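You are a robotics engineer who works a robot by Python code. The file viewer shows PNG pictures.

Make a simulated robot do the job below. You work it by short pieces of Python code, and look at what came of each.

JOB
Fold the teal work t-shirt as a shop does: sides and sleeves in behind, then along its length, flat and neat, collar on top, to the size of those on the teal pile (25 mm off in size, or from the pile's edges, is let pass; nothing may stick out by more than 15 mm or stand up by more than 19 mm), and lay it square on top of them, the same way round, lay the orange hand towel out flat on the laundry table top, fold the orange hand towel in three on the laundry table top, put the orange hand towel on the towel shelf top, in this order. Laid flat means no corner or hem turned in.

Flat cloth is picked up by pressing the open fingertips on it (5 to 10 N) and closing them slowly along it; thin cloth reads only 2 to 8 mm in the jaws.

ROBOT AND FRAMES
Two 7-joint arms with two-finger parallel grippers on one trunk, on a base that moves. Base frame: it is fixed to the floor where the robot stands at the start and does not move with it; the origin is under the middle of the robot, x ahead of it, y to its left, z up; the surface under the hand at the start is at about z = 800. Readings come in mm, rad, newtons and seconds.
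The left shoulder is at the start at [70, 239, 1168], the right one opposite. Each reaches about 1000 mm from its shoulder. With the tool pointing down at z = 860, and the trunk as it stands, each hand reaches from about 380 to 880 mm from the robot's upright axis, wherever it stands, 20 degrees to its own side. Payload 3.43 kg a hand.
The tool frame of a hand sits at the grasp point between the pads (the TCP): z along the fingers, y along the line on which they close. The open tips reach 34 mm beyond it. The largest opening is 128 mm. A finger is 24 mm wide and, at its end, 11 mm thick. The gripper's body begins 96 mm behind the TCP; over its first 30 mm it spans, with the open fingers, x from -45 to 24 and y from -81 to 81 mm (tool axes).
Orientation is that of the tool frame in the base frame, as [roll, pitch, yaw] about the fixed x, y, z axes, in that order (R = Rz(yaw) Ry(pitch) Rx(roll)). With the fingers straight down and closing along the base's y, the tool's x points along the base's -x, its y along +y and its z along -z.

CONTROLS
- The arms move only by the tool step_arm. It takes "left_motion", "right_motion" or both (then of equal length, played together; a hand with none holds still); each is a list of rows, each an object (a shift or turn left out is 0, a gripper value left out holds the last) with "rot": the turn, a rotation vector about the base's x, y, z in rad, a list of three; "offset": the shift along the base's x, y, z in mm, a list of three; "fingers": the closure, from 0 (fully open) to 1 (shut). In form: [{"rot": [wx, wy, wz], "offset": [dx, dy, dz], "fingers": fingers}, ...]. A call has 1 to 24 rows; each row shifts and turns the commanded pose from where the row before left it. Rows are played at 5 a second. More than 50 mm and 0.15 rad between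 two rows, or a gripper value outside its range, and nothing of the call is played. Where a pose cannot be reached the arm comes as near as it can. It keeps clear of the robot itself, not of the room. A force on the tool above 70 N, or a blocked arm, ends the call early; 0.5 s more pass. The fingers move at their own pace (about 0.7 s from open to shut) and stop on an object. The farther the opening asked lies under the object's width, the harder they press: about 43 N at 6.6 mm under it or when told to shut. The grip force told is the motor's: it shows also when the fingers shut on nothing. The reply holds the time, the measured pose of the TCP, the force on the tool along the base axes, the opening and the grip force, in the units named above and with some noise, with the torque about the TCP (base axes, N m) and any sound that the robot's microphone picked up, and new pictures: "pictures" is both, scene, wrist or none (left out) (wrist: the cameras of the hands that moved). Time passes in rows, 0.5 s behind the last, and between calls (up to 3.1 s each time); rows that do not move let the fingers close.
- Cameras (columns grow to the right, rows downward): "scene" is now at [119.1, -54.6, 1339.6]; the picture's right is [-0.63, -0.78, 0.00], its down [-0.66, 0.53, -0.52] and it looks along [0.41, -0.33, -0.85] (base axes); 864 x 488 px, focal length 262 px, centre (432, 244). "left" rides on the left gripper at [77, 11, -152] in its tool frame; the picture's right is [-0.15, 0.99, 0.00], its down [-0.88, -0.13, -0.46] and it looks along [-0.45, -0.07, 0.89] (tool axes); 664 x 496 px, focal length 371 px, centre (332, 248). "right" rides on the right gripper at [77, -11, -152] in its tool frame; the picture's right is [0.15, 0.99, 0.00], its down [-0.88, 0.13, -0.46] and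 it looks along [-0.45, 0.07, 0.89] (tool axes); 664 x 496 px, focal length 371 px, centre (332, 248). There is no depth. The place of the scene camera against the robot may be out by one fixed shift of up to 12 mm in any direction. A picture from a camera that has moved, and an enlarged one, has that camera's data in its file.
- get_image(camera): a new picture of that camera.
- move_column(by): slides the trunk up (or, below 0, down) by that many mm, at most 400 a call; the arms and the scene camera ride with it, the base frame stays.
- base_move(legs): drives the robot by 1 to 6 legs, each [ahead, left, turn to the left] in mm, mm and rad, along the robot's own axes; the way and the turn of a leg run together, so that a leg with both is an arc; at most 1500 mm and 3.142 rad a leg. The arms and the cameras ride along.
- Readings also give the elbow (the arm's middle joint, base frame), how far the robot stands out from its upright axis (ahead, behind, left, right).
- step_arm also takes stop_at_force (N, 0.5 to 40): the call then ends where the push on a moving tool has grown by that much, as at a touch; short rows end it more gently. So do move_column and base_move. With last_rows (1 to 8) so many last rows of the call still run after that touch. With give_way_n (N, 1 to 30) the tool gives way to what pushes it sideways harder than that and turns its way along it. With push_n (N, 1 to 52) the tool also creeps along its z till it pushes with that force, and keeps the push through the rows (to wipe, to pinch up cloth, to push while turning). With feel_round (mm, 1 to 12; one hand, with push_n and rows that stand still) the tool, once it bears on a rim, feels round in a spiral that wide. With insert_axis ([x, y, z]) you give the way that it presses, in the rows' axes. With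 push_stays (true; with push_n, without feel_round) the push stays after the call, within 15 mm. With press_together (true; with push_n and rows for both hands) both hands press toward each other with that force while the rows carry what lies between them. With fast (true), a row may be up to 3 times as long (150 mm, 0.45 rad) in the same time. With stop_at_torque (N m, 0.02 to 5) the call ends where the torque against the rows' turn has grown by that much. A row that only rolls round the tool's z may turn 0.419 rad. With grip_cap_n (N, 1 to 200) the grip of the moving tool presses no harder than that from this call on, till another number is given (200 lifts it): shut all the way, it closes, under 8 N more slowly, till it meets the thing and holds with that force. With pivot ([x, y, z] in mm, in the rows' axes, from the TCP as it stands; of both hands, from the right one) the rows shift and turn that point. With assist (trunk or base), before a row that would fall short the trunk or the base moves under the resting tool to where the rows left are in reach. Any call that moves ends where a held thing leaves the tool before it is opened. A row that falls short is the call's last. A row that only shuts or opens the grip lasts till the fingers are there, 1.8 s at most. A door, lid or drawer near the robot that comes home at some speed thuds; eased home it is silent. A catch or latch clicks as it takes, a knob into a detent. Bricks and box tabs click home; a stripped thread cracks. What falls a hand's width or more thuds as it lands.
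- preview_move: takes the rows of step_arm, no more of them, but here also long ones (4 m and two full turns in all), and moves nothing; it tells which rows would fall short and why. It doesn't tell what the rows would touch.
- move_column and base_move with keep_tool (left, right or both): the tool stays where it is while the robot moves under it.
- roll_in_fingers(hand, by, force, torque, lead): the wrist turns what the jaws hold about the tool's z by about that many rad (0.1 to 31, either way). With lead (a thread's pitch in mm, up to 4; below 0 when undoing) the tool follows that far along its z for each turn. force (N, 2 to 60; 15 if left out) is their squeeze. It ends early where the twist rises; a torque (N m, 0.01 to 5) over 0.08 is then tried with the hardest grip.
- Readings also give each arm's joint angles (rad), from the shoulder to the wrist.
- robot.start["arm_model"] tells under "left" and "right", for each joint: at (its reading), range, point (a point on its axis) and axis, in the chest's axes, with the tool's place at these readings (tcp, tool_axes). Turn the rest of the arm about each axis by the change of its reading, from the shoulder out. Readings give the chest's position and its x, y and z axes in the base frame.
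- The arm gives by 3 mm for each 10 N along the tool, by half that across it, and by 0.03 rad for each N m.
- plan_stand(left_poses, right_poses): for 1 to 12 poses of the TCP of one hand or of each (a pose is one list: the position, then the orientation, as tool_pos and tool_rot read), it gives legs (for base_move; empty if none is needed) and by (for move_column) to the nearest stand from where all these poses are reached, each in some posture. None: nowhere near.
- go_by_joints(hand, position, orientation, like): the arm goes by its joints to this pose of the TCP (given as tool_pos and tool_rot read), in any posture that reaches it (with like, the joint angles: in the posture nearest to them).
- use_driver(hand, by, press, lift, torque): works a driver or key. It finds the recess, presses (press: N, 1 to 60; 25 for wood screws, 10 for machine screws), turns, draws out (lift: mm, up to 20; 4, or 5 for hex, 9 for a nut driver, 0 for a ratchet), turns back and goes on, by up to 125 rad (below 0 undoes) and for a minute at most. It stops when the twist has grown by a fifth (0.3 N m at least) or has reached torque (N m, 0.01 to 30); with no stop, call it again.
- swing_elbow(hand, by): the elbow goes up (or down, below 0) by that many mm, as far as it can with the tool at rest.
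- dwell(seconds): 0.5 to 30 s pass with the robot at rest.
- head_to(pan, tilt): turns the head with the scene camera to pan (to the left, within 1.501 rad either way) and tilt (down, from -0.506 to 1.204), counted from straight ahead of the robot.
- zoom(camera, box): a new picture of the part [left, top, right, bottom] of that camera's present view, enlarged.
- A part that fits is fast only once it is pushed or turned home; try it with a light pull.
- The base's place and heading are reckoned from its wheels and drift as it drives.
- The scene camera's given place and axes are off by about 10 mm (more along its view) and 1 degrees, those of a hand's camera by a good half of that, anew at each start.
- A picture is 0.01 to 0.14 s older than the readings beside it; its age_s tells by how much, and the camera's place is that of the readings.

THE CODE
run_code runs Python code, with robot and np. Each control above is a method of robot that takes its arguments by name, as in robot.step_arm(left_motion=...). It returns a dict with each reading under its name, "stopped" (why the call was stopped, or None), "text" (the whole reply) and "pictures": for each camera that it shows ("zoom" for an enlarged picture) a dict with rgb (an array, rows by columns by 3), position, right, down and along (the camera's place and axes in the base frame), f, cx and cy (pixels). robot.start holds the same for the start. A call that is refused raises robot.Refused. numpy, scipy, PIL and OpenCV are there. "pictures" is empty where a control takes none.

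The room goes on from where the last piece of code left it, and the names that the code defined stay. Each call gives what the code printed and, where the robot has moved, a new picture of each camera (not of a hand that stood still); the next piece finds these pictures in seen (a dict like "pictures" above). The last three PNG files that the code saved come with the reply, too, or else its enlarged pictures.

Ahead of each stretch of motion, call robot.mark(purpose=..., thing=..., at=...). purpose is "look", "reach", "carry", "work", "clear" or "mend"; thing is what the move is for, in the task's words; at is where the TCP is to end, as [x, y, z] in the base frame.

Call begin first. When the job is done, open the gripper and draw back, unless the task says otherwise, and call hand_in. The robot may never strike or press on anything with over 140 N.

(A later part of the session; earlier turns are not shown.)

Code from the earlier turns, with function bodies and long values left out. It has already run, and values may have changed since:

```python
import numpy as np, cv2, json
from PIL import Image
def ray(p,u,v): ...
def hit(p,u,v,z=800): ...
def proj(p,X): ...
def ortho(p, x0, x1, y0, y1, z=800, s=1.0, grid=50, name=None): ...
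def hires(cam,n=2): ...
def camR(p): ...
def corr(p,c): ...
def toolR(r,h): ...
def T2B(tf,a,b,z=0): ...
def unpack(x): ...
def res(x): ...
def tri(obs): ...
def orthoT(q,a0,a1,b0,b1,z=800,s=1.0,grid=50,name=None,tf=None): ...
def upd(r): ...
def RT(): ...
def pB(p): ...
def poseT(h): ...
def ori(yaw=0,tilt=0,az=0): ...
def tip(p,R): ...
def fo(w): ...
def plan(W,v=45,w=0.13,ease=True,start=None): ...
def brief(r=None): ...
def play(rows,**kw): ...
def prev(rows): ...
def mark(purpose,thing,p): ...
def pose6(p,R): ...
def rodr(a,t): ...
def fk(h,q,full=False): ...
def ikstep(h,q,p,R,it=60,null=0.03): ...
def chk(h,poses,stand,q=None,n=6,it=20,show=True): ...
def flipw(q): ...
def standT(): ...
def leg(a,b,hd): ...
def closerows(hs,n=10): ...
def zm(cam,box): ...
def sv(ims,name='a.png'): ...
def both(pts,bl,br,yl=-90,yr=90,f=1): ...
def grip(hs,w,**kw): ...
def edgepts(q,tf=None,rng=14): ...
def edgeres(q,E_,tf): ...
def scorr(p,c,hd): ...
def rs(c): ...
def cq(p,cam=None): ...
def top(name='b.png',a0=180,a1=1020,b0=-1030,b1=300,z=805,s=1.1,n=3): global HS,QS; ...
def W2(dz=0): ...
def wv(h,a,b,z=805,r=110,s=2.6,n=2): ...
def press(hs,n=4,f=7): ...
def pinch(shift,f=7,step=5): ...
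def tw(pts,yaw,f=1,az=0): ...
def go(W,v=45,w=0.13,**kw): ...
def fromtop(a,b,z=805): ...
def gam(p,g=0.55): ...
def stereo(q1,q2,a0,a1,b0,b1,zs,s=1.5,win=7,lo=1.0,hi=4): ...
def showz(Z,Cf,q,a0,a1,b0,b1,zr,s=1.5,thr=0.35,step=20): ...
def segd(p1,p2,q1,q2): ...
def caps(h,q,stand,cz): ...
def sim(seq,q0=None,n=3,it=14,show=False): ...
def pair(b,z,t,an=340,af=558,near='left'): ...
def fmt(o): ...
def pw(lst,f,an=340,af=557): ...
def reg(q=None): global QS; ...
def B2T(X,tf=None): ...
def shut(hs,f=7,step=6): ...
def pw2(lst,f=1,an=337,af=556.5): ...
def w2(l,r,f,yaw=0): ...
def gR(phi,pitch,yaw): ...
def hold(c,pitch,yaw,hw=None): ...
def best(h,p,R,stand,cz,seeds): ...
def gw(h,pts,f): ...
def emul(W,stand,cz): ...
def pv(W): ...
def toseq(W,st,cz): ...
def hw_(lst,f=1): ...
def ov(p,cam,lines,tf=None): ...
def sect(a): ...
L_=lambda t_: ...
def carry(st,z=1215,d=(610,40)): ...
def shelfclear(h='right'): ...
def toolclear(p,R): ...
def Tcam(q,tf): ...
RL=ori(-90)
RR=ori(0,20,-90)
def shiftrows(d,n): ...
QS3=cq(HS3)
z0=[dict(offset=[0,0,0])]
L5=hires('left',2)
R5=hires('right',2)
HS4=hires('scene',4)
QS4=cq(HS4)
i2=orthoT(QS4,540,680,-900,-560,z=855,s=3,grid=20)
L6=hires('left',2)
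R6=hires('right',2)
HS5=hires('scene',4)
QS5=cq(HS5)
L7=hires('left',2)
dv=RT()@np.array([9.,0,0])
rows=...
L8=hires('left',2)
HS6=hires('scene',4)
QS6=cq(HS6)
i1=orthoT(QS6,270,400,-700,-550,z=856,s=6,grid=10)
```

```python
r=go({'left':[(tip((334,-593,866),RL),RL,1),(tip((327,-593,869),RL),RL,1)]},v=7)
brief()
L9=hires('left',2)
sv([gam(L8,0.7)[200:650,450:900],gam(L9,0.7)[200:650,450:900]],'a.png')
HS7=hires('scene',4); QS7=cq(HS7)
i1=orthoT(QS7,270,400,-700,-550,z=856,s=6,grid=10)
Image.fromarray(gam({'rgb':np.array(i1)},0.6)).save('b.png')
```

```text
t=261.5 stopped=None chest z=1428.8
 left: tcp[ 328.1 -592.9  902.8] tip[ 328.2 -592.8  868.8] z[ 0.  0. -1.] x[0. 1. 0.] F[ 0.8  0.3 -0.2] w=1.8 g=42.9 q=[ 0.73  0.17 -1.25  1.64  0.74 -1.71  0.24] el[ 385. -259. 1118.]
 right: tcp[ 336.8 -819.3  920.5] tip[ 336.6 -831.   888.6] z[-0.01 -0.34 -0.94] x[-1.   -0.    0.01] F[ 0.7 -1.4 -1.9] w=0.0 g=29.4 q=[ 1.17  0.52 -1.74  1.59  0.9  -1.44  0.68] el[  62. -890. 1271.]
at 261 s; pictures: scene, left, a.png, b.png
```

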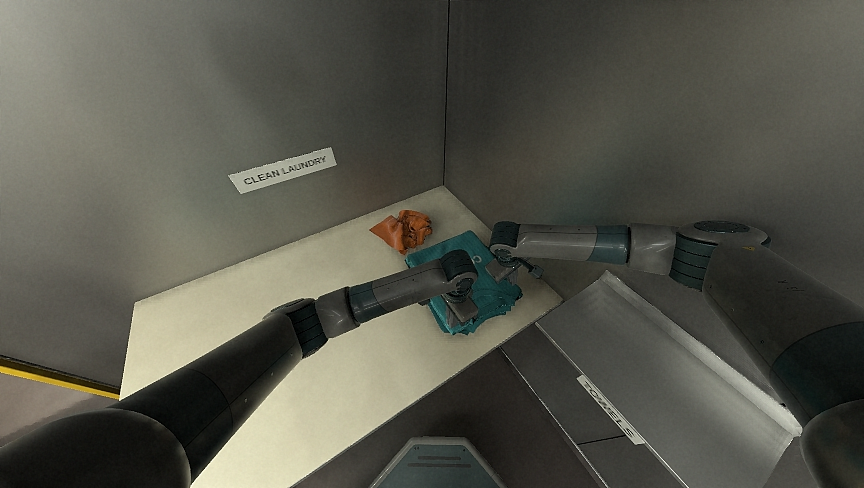

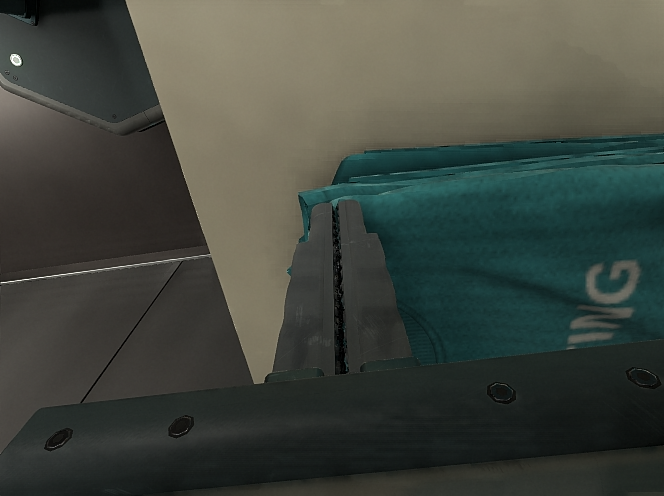

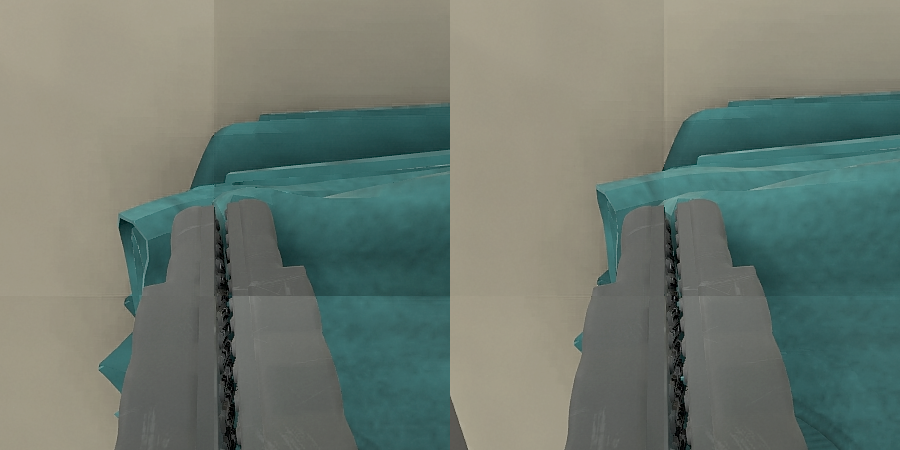

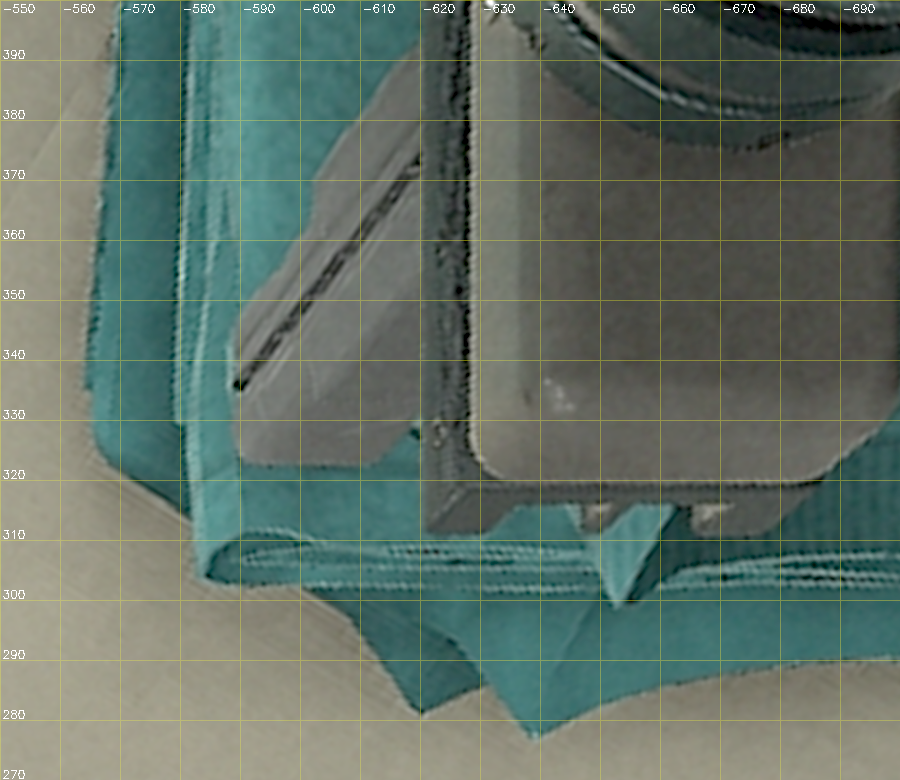

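```python
r=go({'left':[(tip((320,-592,867),RL),RL,1),(tip((317,-592,859),RL),RL,1)]},v=7)
brief()
L10=hires('left',2)
sv([gam(L9,0.7)[200:650,450:900],gam(L10,0.7)[200:650,450:900]],'a.png')
HS8=hires('scene',4); QS8=cq(HS8)
i1=orthoT(QS8,270,400,-700,-550,z=856,s=6,grid=10)
Image.fromarray(gam({'rgb':np.array(i1)},0.6)).save('b.png')
orthoT(QS8,250,680,-920,-540,z=855,s=2.4,grid=50,name='c.png');
```

```text
t=262.6 stopped=None chest z=1428.8
 left: tcp[ 316.3 -591.7  893.6] tip[ 316.3 -591.7  859.6] z[-0. -0. -1.] x[-0.  1.  0.] F[ 1.2 -0.9  0.4] w=1.8 g=43.0 q=[ 0.71  0.17 -1.26  1.64  0.72 -1.7   0.26] el[ 377. -257. 1112.]
 right: tcp[ 336.9 -819.5  920.5] tip[ 336.7 -831.2  888.6] z[-0.01 -0.35 -0.94] x[-1.   -0.    0.01] F[ 0.9 -1.6 -1.3] w=0.0 g=29.9 q=[ 1.17  0.52 -1.74  1.59  0.9  -1.44  0.68] el[  62. -890. 1271.]
at 263 s; pictures: scene, left, a.png, b.png, c.png
```

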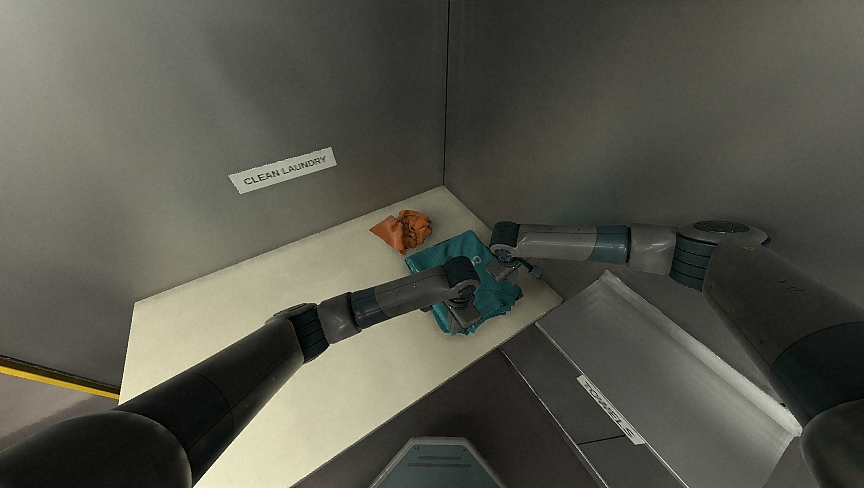

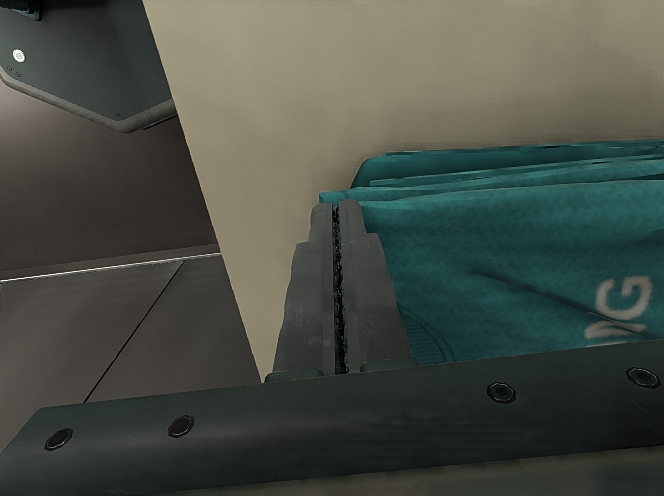

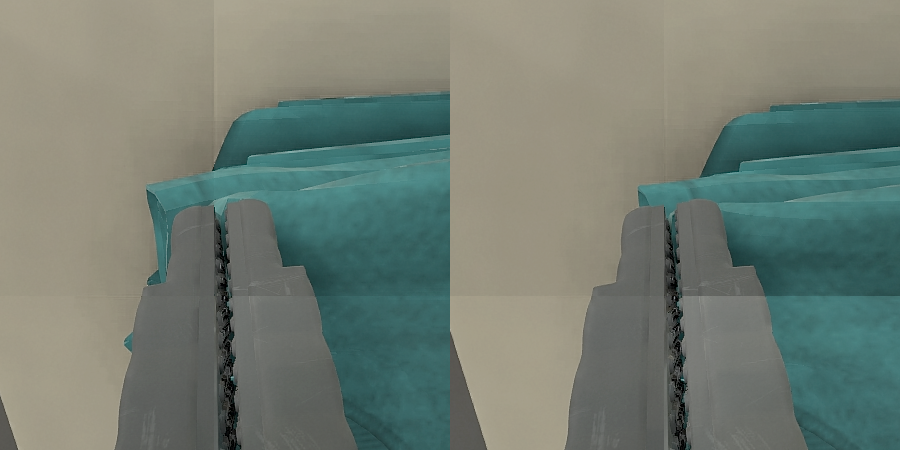

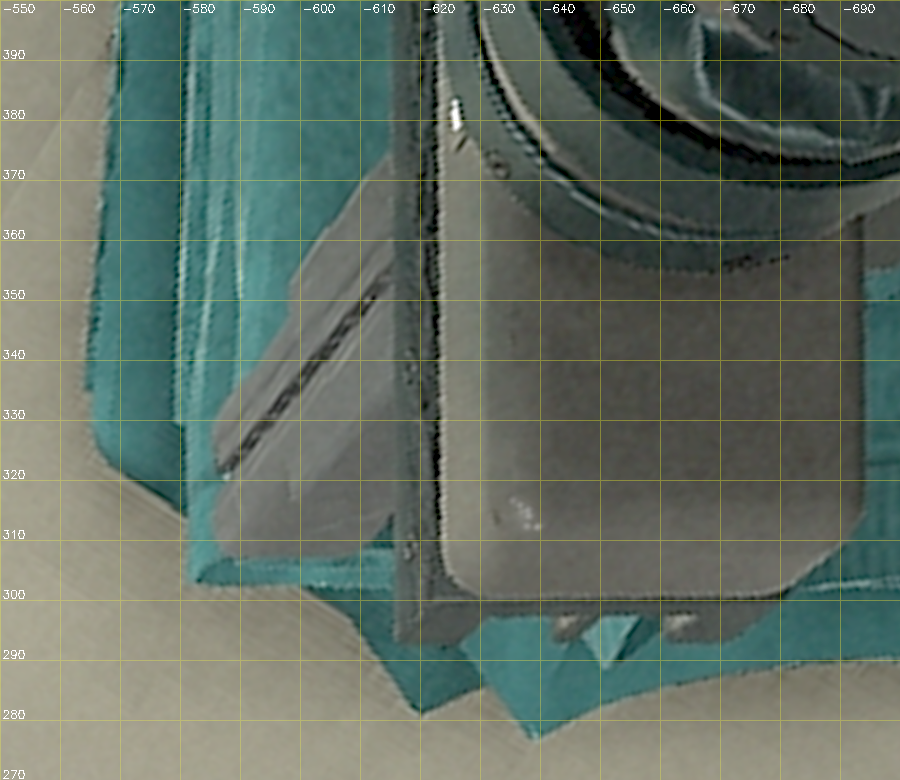

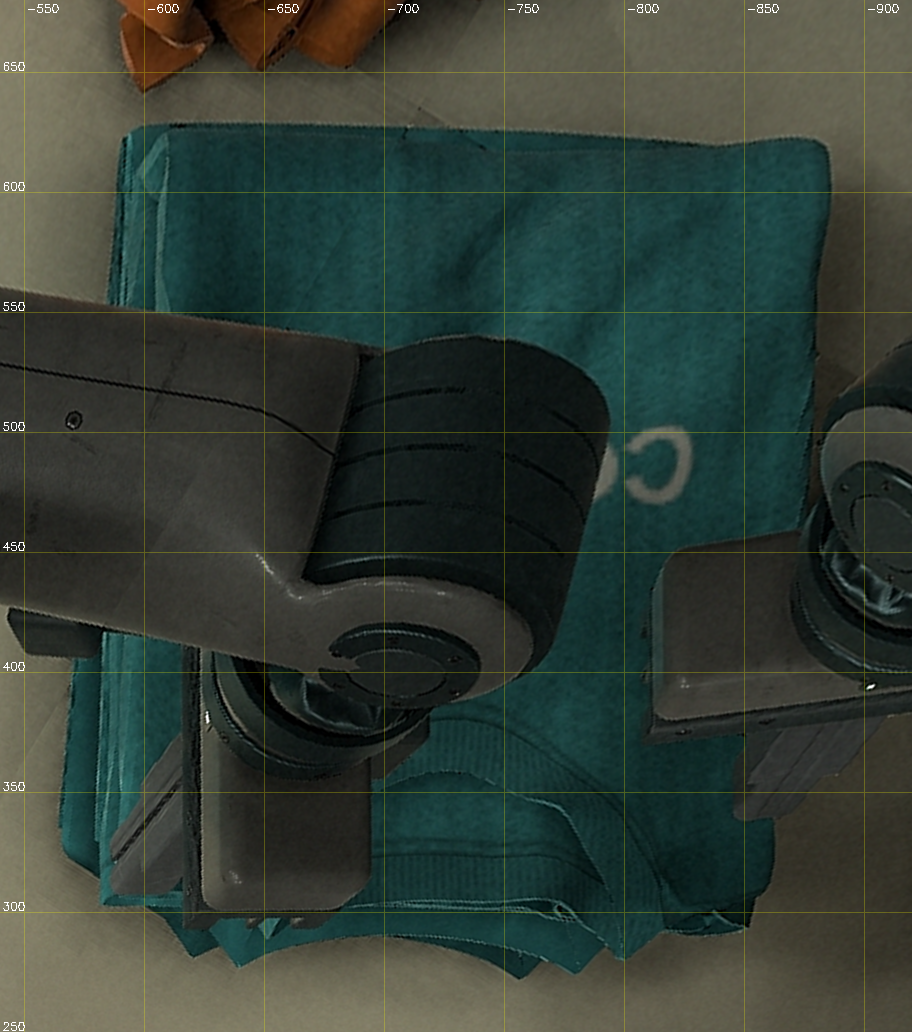

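```python
mark('clear','teal work t-shirt',(330,-592,935))
r=play({'left':[dict(offset=(RT()@np.array([-2.,0,1])).round(2).tolist(),fingers=fo(14)),dict(offset=(RT()@np.array([-3.,0,4])).round(2).tolist(),fingers=fo(24)),dict(offset=[0,0,8],fingers=fo(28)),dict(offset=[0,0,16]),dict(offset=[0,0,12])]})
brief()
L11=hires('left',2)
sv([gam(L11,0.7)],'a.png')
HS9=hires('scene',4); QS9=cq(HS9)
i1=orthoT(QS9,260,420,-900,-550,z=856,s=4,grid=10)
Image.fromarray(gam({'rgb':np.array(i1)},0.6)).save('b.png')
orthoT(QS9,250,680,-920,-540,z=855,s=2.4,grid=50,name='c.png');
```

```text
t=264.3 stopped=None chest z=1428.8
 left: tcp[ 310.9 -591.4  933.3] tip[ 310.9 -591.3  899.3] z[-0.  0. -1.] x[-0.  1.  0.] F[-0.  -0.1 -0.4] w=27.8 g=0.1 q=[ 0.74  0.16 -1.23  1.72  0.76 -1.79  0.31] el[ 386. -263. 1121.]
 right: tcp[ 336.9 -819.4  920.5] tip[ 336.7 -831.   888.6] z[-0.01 -0.34 -0.94] x[-1.   -0.    0.01] F[ 0.8 -1.5 -1.7] w=0.0 g=29.6 q=[ 1.17  0.52 -1.74  1.59  0.9  -1.44  0.68] el[  62. -890. 1271.]
at 264 s; pictures: scene, left, a.png, b.png, c.png
```

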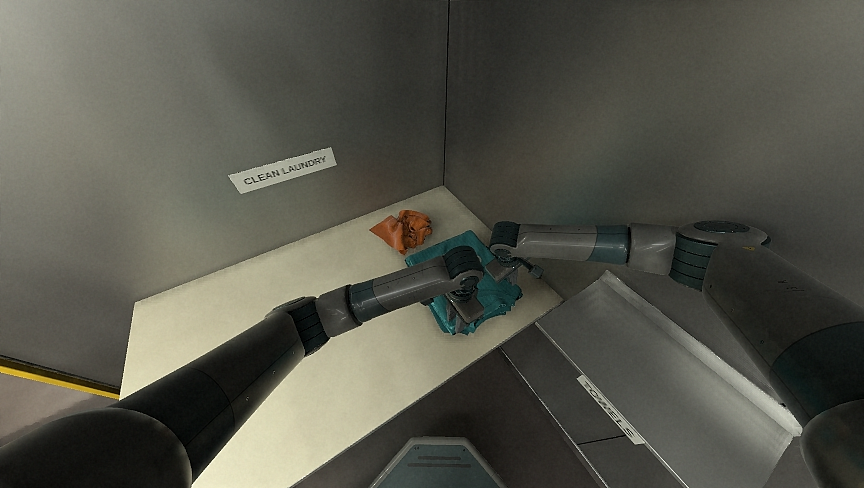

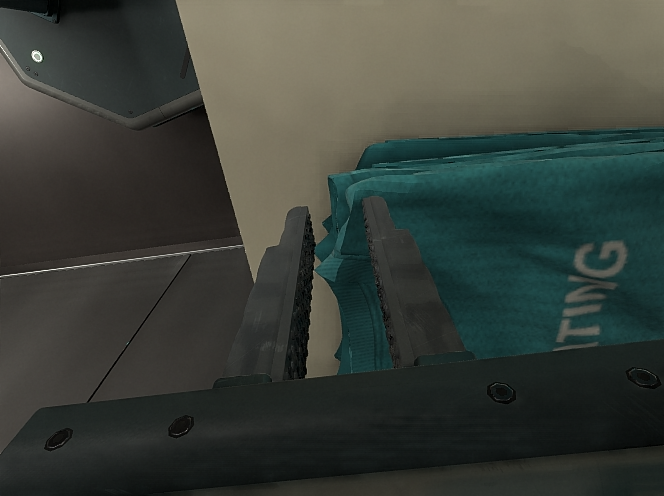

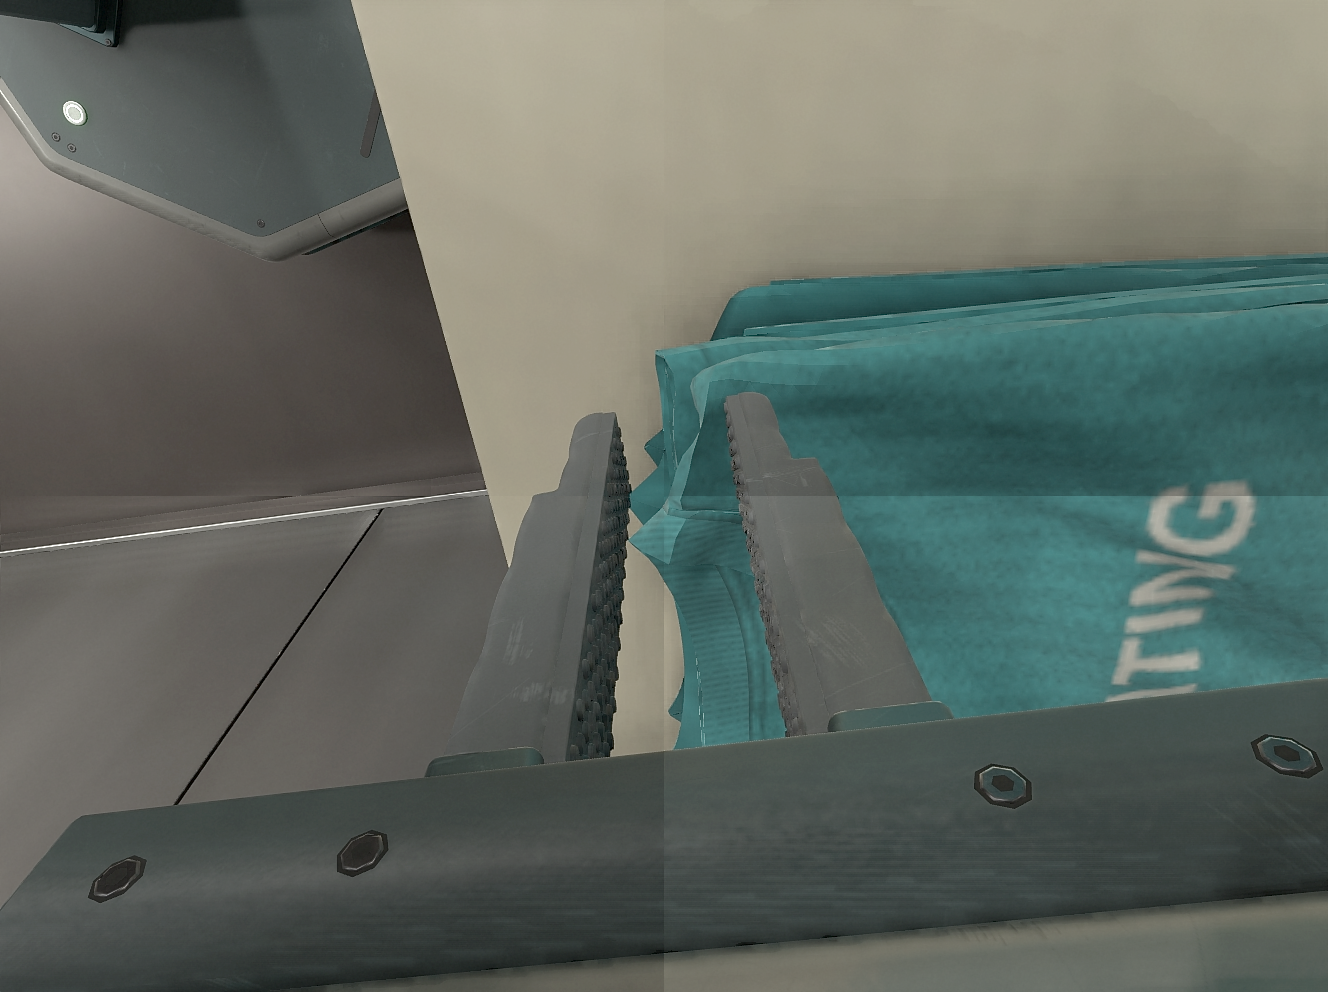

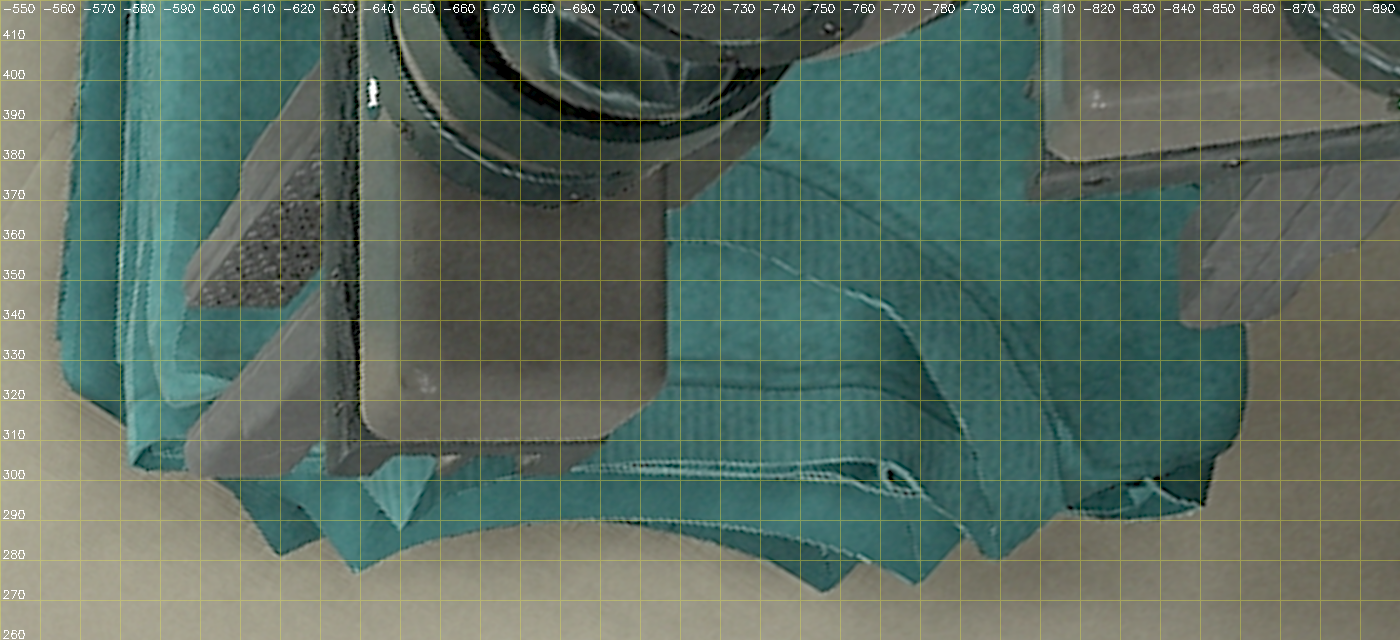

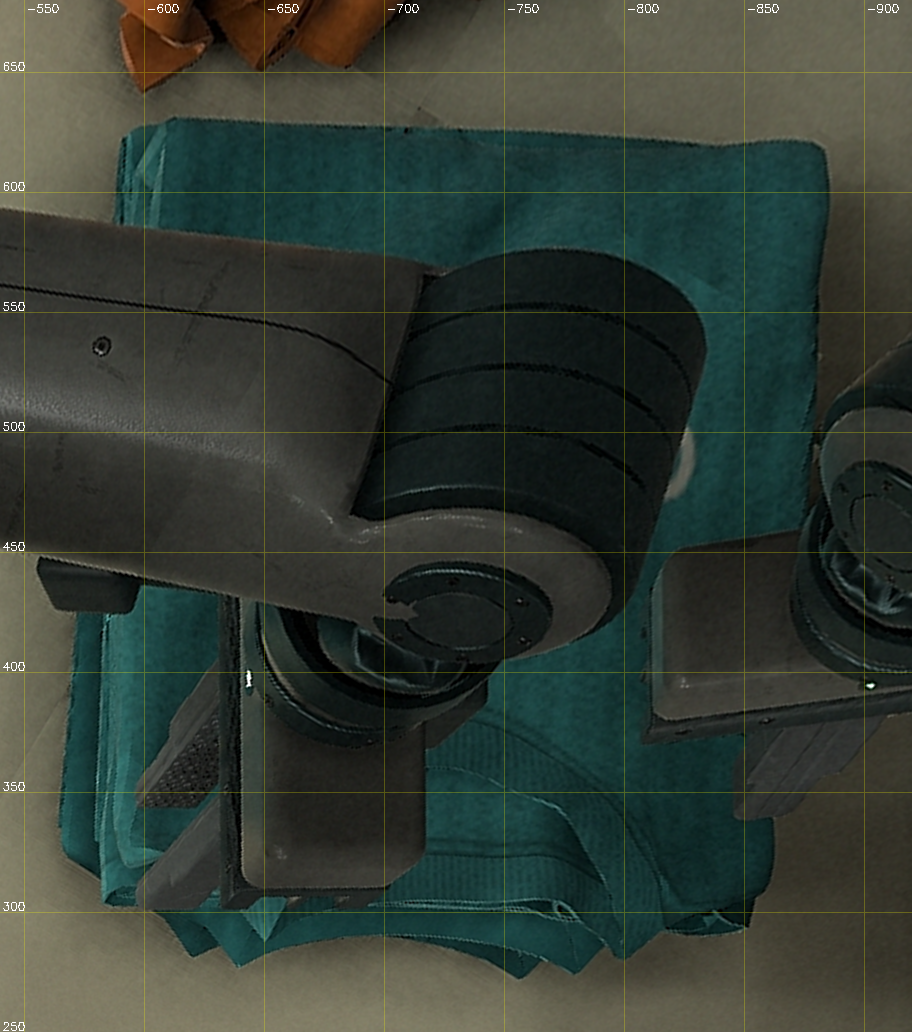

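```python
R12=hires('right',2); qL=cq(L11); qR=cq(R12)
zs=np.arange(835,890,1.0)
Z,Cf=stereo(QS9,qL,270,660,-900,-560,zs,s=1.8,win=6)
Image.fromarray(showz(Z,Cf,qL,270,660,-900,-560,(845,885),s=1.8,thr=0.3)).save('a.png')
Z2,Cf2=stereo(QS9,qR,270,660,-900,-560,zs,s=1.8,win=6)
Image.fromarray(showz(Z2,Cf2,qR,270,660,-900,-560,(845,885),s=1.8,thr=0.3)).save('b.png')
```

```text
at 264 s; pictures: a.png, b.png
```

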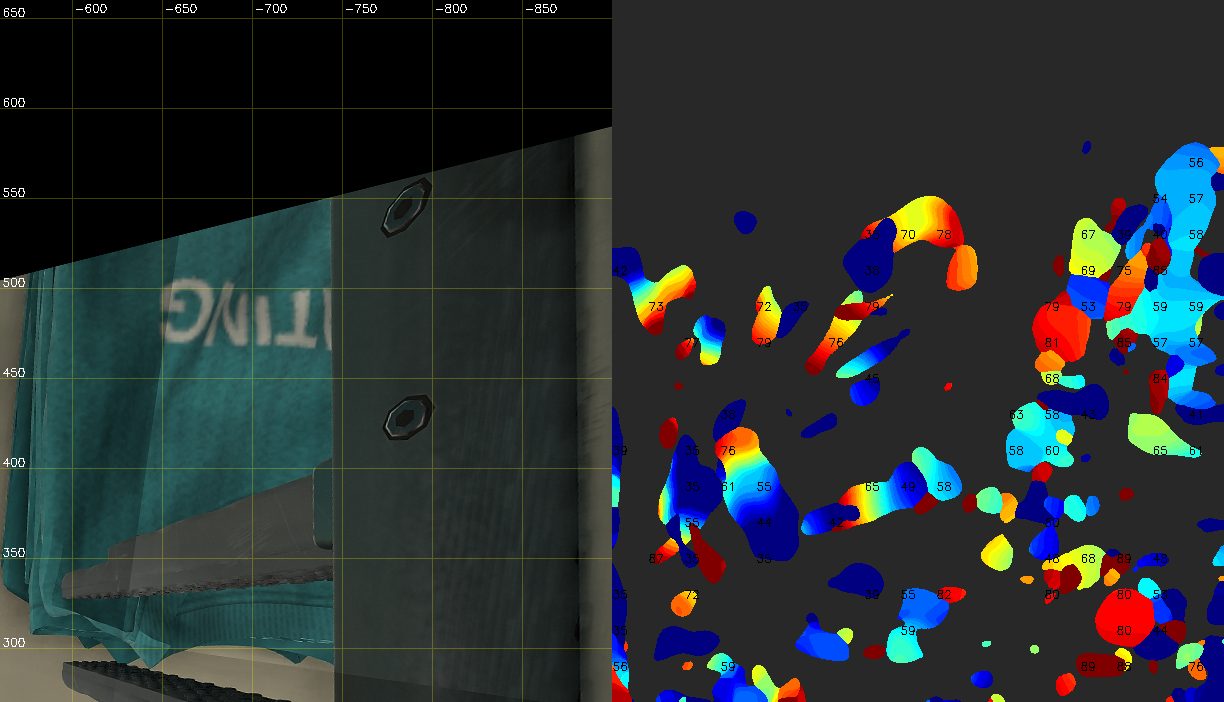

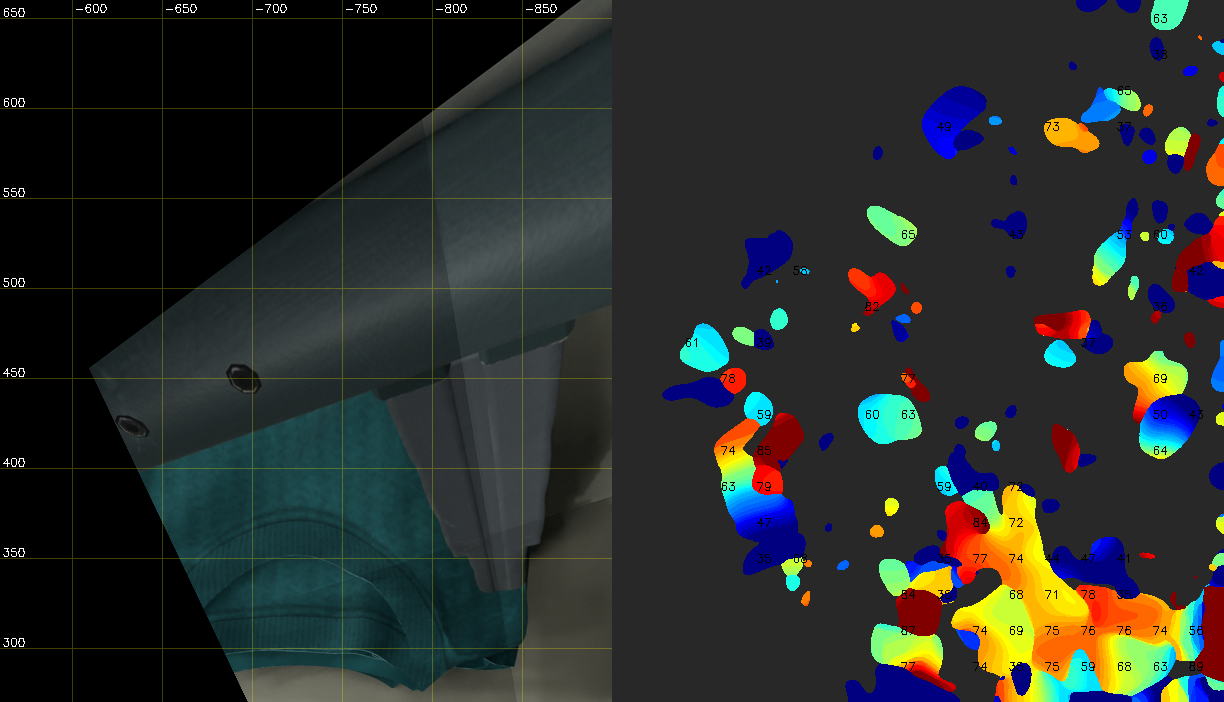

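```python
z=zm('scene',[362,196,442,262]); Image.fromarray(gam(z,0.7)).resize((1400,int(1400*z['rgb'].shape[0]/z['rgb'].shape[1])),Image.LANCZOS).save('a.png')
orthoT(cq(z,'scene'),620,980,-880,-500,z=810,s=3,grid=50,name='b.png');
```

```text
at 264 s; pictures: a.png, b.png
```

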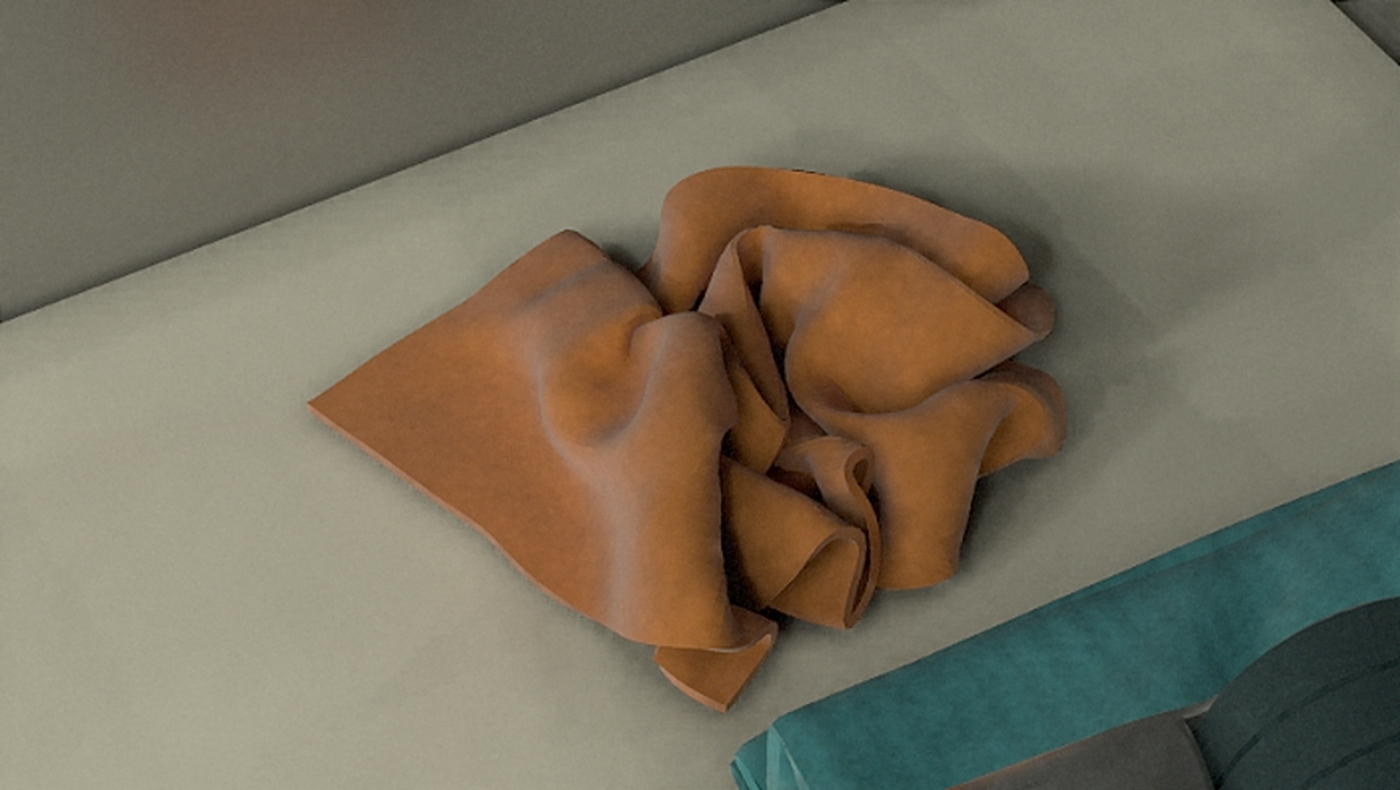

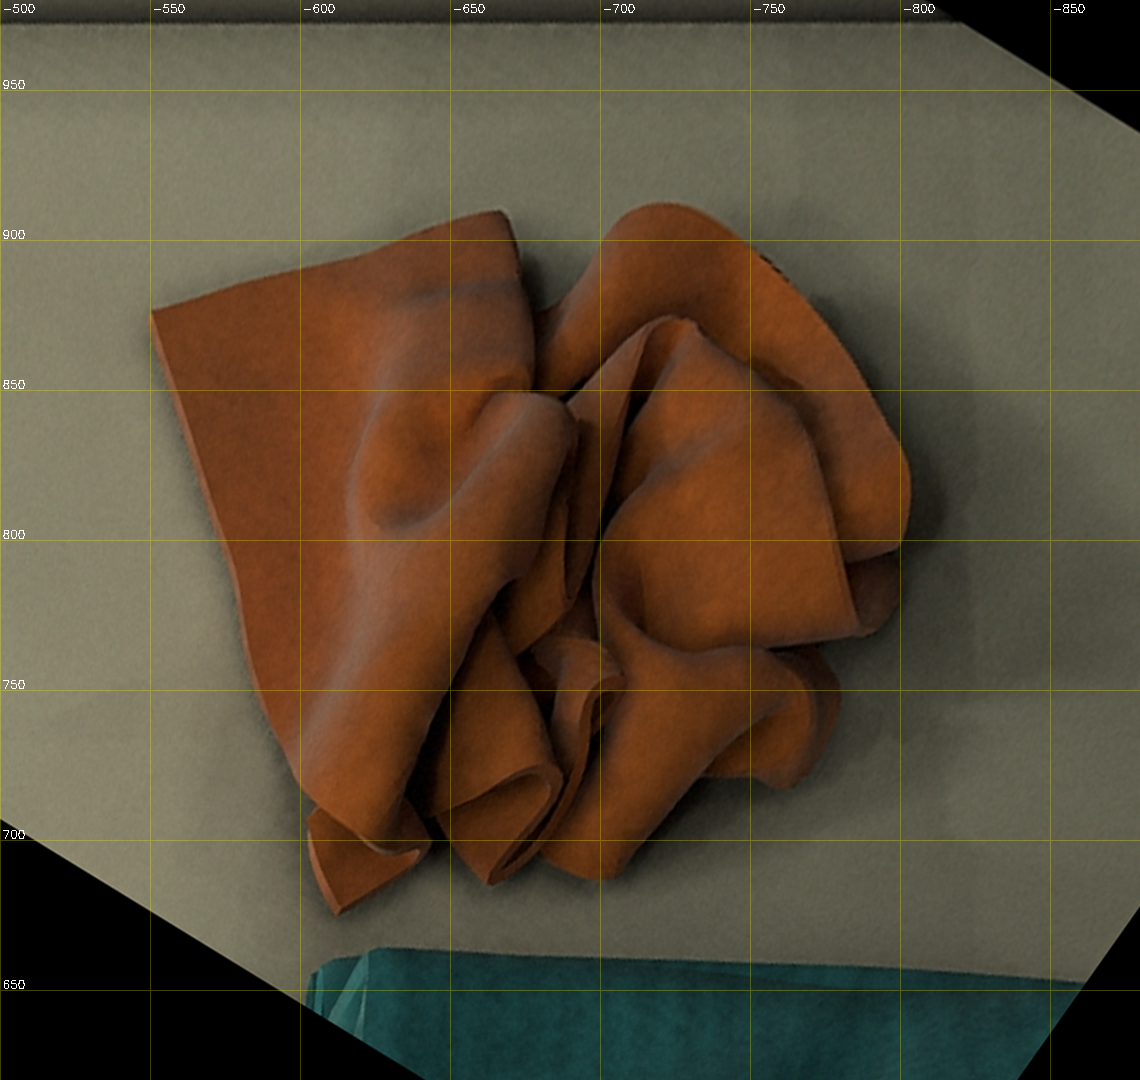

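```python
st=standT(); print(st)
R1=ori(-70,8,-30); R2=ori(-30,25,-30); R3=ori(0,18,-80); R4=ori(0,15,-55)
W={'left':[(tip((380,-570,970),R1),R1,fo(34)),(tip((650,-470,980),R2),R2,fo(44))],
   'right':[(tip((385,-815,965),R3),R3,1),(tip((540,-790,1000),R4),R4,1)]}
print(pv(W))
o,q=sim(toseq(W,st,1428.8),show=True)
# the pinch at A from candidate stands
for stn,cz in [((-73,-303,-0.56),1250),((-20,-320,-0.5),1280),((0,-330,-0.45),1300),((0,-300,-0.35),1280)]:
  for t in (25,35):
    RA=ori(-30,t,-30); RP=ori(0,25,0)
    seq=[(stn,cz,{'left':(tip((760,-500,900),RA),RA),'right':(tip((560,-740,1000),RP),RP)}),(stn,cz,{'left':(tip((868,-570,802),RA),RA),'right':(tip((560,-740,1000),RP),RP)})]
    print(t); sim(seq,q0=q,show=True)
```

```text
[ -73.435 -303.137   -0.56 ]
every row is in reach
[ -73.43 -303.14   -0.56] 1428.8 (0, np.float64(0.53), 'l6', 77) elbows [ 501. -254. 1284.] [  83. -888. 1310.] [ 1.2  0.3 -1.7  1.9  1.1 -1.5  0.9] [ 1.3  0.5 -1.7  1.6  1.  -1.5  0.6]
[ -73.43 -303.14   -0.56] 1428.8 (0, np.float64(0.62), 'r2', 148) elbows [ 513.  -81. 1277.] [ 175. -810. 1316.] [ 1.1  0.7 -1.4  1.7  0.8 -1.2  1.1] [ 1.3  0.2 -1.5  1.1  1.1 -1.4  0.4]
25
[ -73.   -303.     -0.56] 1250 (0, np.float64(0.72), 'r6', 191) elbows [ 534. -130. 1155.] [ 135. -869. 1215.] [ 1.3  0.6 -1.4  1.4  1.  -1.3  0.8] [ 1.5  0.4 -1.4  1.5  1.3 -1.3  0.5]
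[ -73.   -303.     -0.56] 1250 (15, np.float64(0.12), 'l4', 196) elbows [ 472. -346. 1136.] [ 135. -870. 1220.] [ 1.3  0.1 -1.3  0.2  1.2 -0.9  0.1] [ 1.5  0.4 -1.4  1.5  1.3 -1.3  0.5]
35
[ -73.   -303.     -0.56] 1250 (0, np.float64(0.72), 'r6', 190) elbows [ 526. -100. 1131.] [ 135. -869. 1215.] [ 1.2  0.7 -1.3  1.5  0.8 -1.2  0.9] [ 1.5  0.4 -1.4  1.5  1.3 -1.3  0.5]
[ -73.   -303.     -0.56] 1250 (0, np.float64(0.57), 'l4', 225) elbows [ 494. -265. 1096.] [ 135. -870. 1220.] [ 1.2  0.3 -1.2  0.6  0.9 -0.8  0.4] [ 1.5  0.4 -1.4  1.5  1.3 -1.3  0.5]
25
[ -20.  -320.    -0.5] 1280 (0, np.float64(0.72), 'r6', 191) elbows [ 570. -118. 1164.] [ 160. -919. 1227.] [ 1.2  0.6 -1.4  1.5  1.  -1.3  0.9] [ 1.4  0.6 -1.4  1.7  1.2 -1.3  0.7]
[ -20.  -320.    -0.5] 1280 (0, np.float64(0.54), 'l4', 225) elbows [ 532. -286. 1126.] [ 160. -920. 1233.] [ 1.2  0.2 -1.3  0.6  1.  -1.   0.4] [ 1.4  0.6 -1.5  1.7  1.2 -1.3  0.7]
35
[ -20.  -320.    -0.5] 1280 (0, np.float64(0.72), 'r6', 190) elbows [ 560.  -91. 1137.] [ 160. -919. 1227.] [ 1.1  0.7 -1.3  1.7  0.7 -1.2  1. ] [ 1.4  0.6 -1.4  1.7  1.2 -1.3  0.7]
[ -20.  -320.    -0.5] 1280 (0, np.float64(0.72), 'l2', 229) elbows [ 536. -228. 1096.] [ 160. -920. 1233.] [ 1.1  0.3 -1.2  0.9  0.8 -0.9  0.7] [ 1.4  0.6 -1.5  1.7  1.2 -1.3  0.7]
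25
[   0.   -330.     -0.45] 1300 (0, np.float64(0.66), 'r4', 191) elbows [ 576. -116. 1168.] [ 174. -940. 1234.] [ 1.2  0.6 -1.4  1.5  0.9 -1.3  0.9] [ 1.4  0.7 -1.4  1.9  1.1 -1.3  0.8]
[   0.   -330.     -0.45] 1300 (0, np.float64(0.56), 'l2', 227) elbows [ 539. -280. 1132.] [ 174. -941. 1239.] [ 1.1  0.2 -1.3  0.6  1.  -0.9  0.4] [ 1.4  0.7 -1.5  1.9  1.1 -1.3  0.8]
35
[   0.   -330.     -0.45] 1300 (0, np.float64(0.66), 'r4', 190) elbows [ 564.  -91. 1141.] [ 174. -940. 1234.] [ 1.1  0.6 -1.4  1.7  0.7 -1.2  1.1] [ 1.4  0.7 -1.4  1.9  1.1 -1.3  0.8]
[   0.   -330.     -0.45] 1300 (0, np.float64(0.66), 'r4', 229) elbows [ 540. -227. 1102.] [ 174. -941. 1239.] [ 1.1  0.3 -1.3  0.9  0.7 -0.9  0.7] [ 1.4  0.7 -1.5  1.9  1.1 -1.3  0.8]
25
[   0.   -300.     -0.35] 1280 (0, np.float64(0.61), 'r4', 191) elbows [ 560. -120. 1160.] [ 168. -932. 1229.] [ 1.3  0.4 -1.4  1.4  0.9 -1.3  0.9] [ 1.4  0.8 -1.4  1.9  1.2 -1.3  0.7]
[   0.   -300.     -0.35] 1280 (17, np.float64(0.07), 'l4', 200) elbows [ 482. -336. 1152.] [ 168. -932. 1233.] [ 1.2 -0.2 -1.3  0.1  1.1 -0.8  0.2] [ 1.4  0.8 -1.4  1.9  1.2 -1.3  0.7]
35
[   0.   -300.     -0.35] 1280 (0, np.float64(0.61), 'r4', 190) elbows [ 551.  -93. 1130.] [ 168. -932. 1229.] [ 1.2  0.4 -1.4  1.5  0.7 -1.2  1. ] [ 1.4  0.8 -1.4  1.9  1.2 -1.3  0.7]
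[   0.   -300.     -0.35] 1280 (0, np.float64(0.42), 'l2', 227) elbows [ 510. -254. 1108.] [ 168. -932. 1233.] [ 1.1  0.  -1.3  0.6  0.8 -0.8  0.5] [ 1.4  0.8 -1.4  1.9  1.2 -1.3  0.7]
at 264 s; pictures: scene
```

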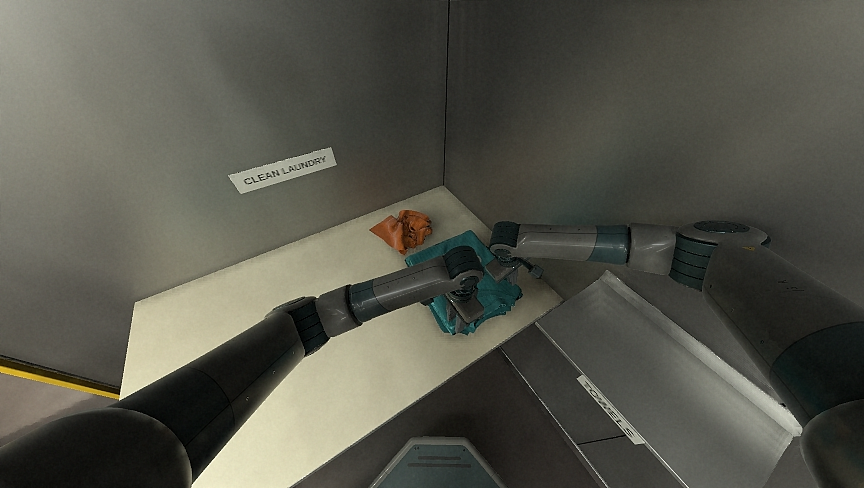

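```python
mark('clear','teal work t-shirt',(640,-463,1011))
r=go(W,v=40); brief(); shelfclear()
im=top('b.png',230,700,-930,-520,z=855,s=2.4,n=4)
LA=hires('left',2); RA_=hires('right',2)
sv([gam(LA,0.7)],'a.png'); sv([gam(RA_,0.7)],'c.png')
```

```text
t=268.0 stopped=None chest z=1428.4
 left: tcp[ 637.9 -462.5 1010.7] tip[ 650.4 -469.7  979.9] z[ 0.37 -0.21 -0.91] x[-0.78  0.45 -0.42] F[-0.4  1.   0.4] w=43.8 g=0.1 q=[ 0.8   0.65 -0.97  1.74  0.65 -1.45  0.89] el[ 468.  -83. 1193.]
 right: tcp[ 535.3 -782.2 1033.4] tip[ 540.3 -789.5 1000.6] z[ 0.15 -0.21 -0.97] x[-0.99 -0.01 -0.15] F[ 0.4 -1.5 -1.1] w=0.0 g=29.7 q=[ 1.31  0.22 -1.56  1.13  1.1  -1.37  0.41] el[ 174. -817. 1321.]
clear of (shelf, wall): [(277, 112), (280, 122), (323, 189), (340, 145), (287, 216), (334, 187)]
at 268 s; pictures: scene, right, left, b.png, a.png, c.png
```

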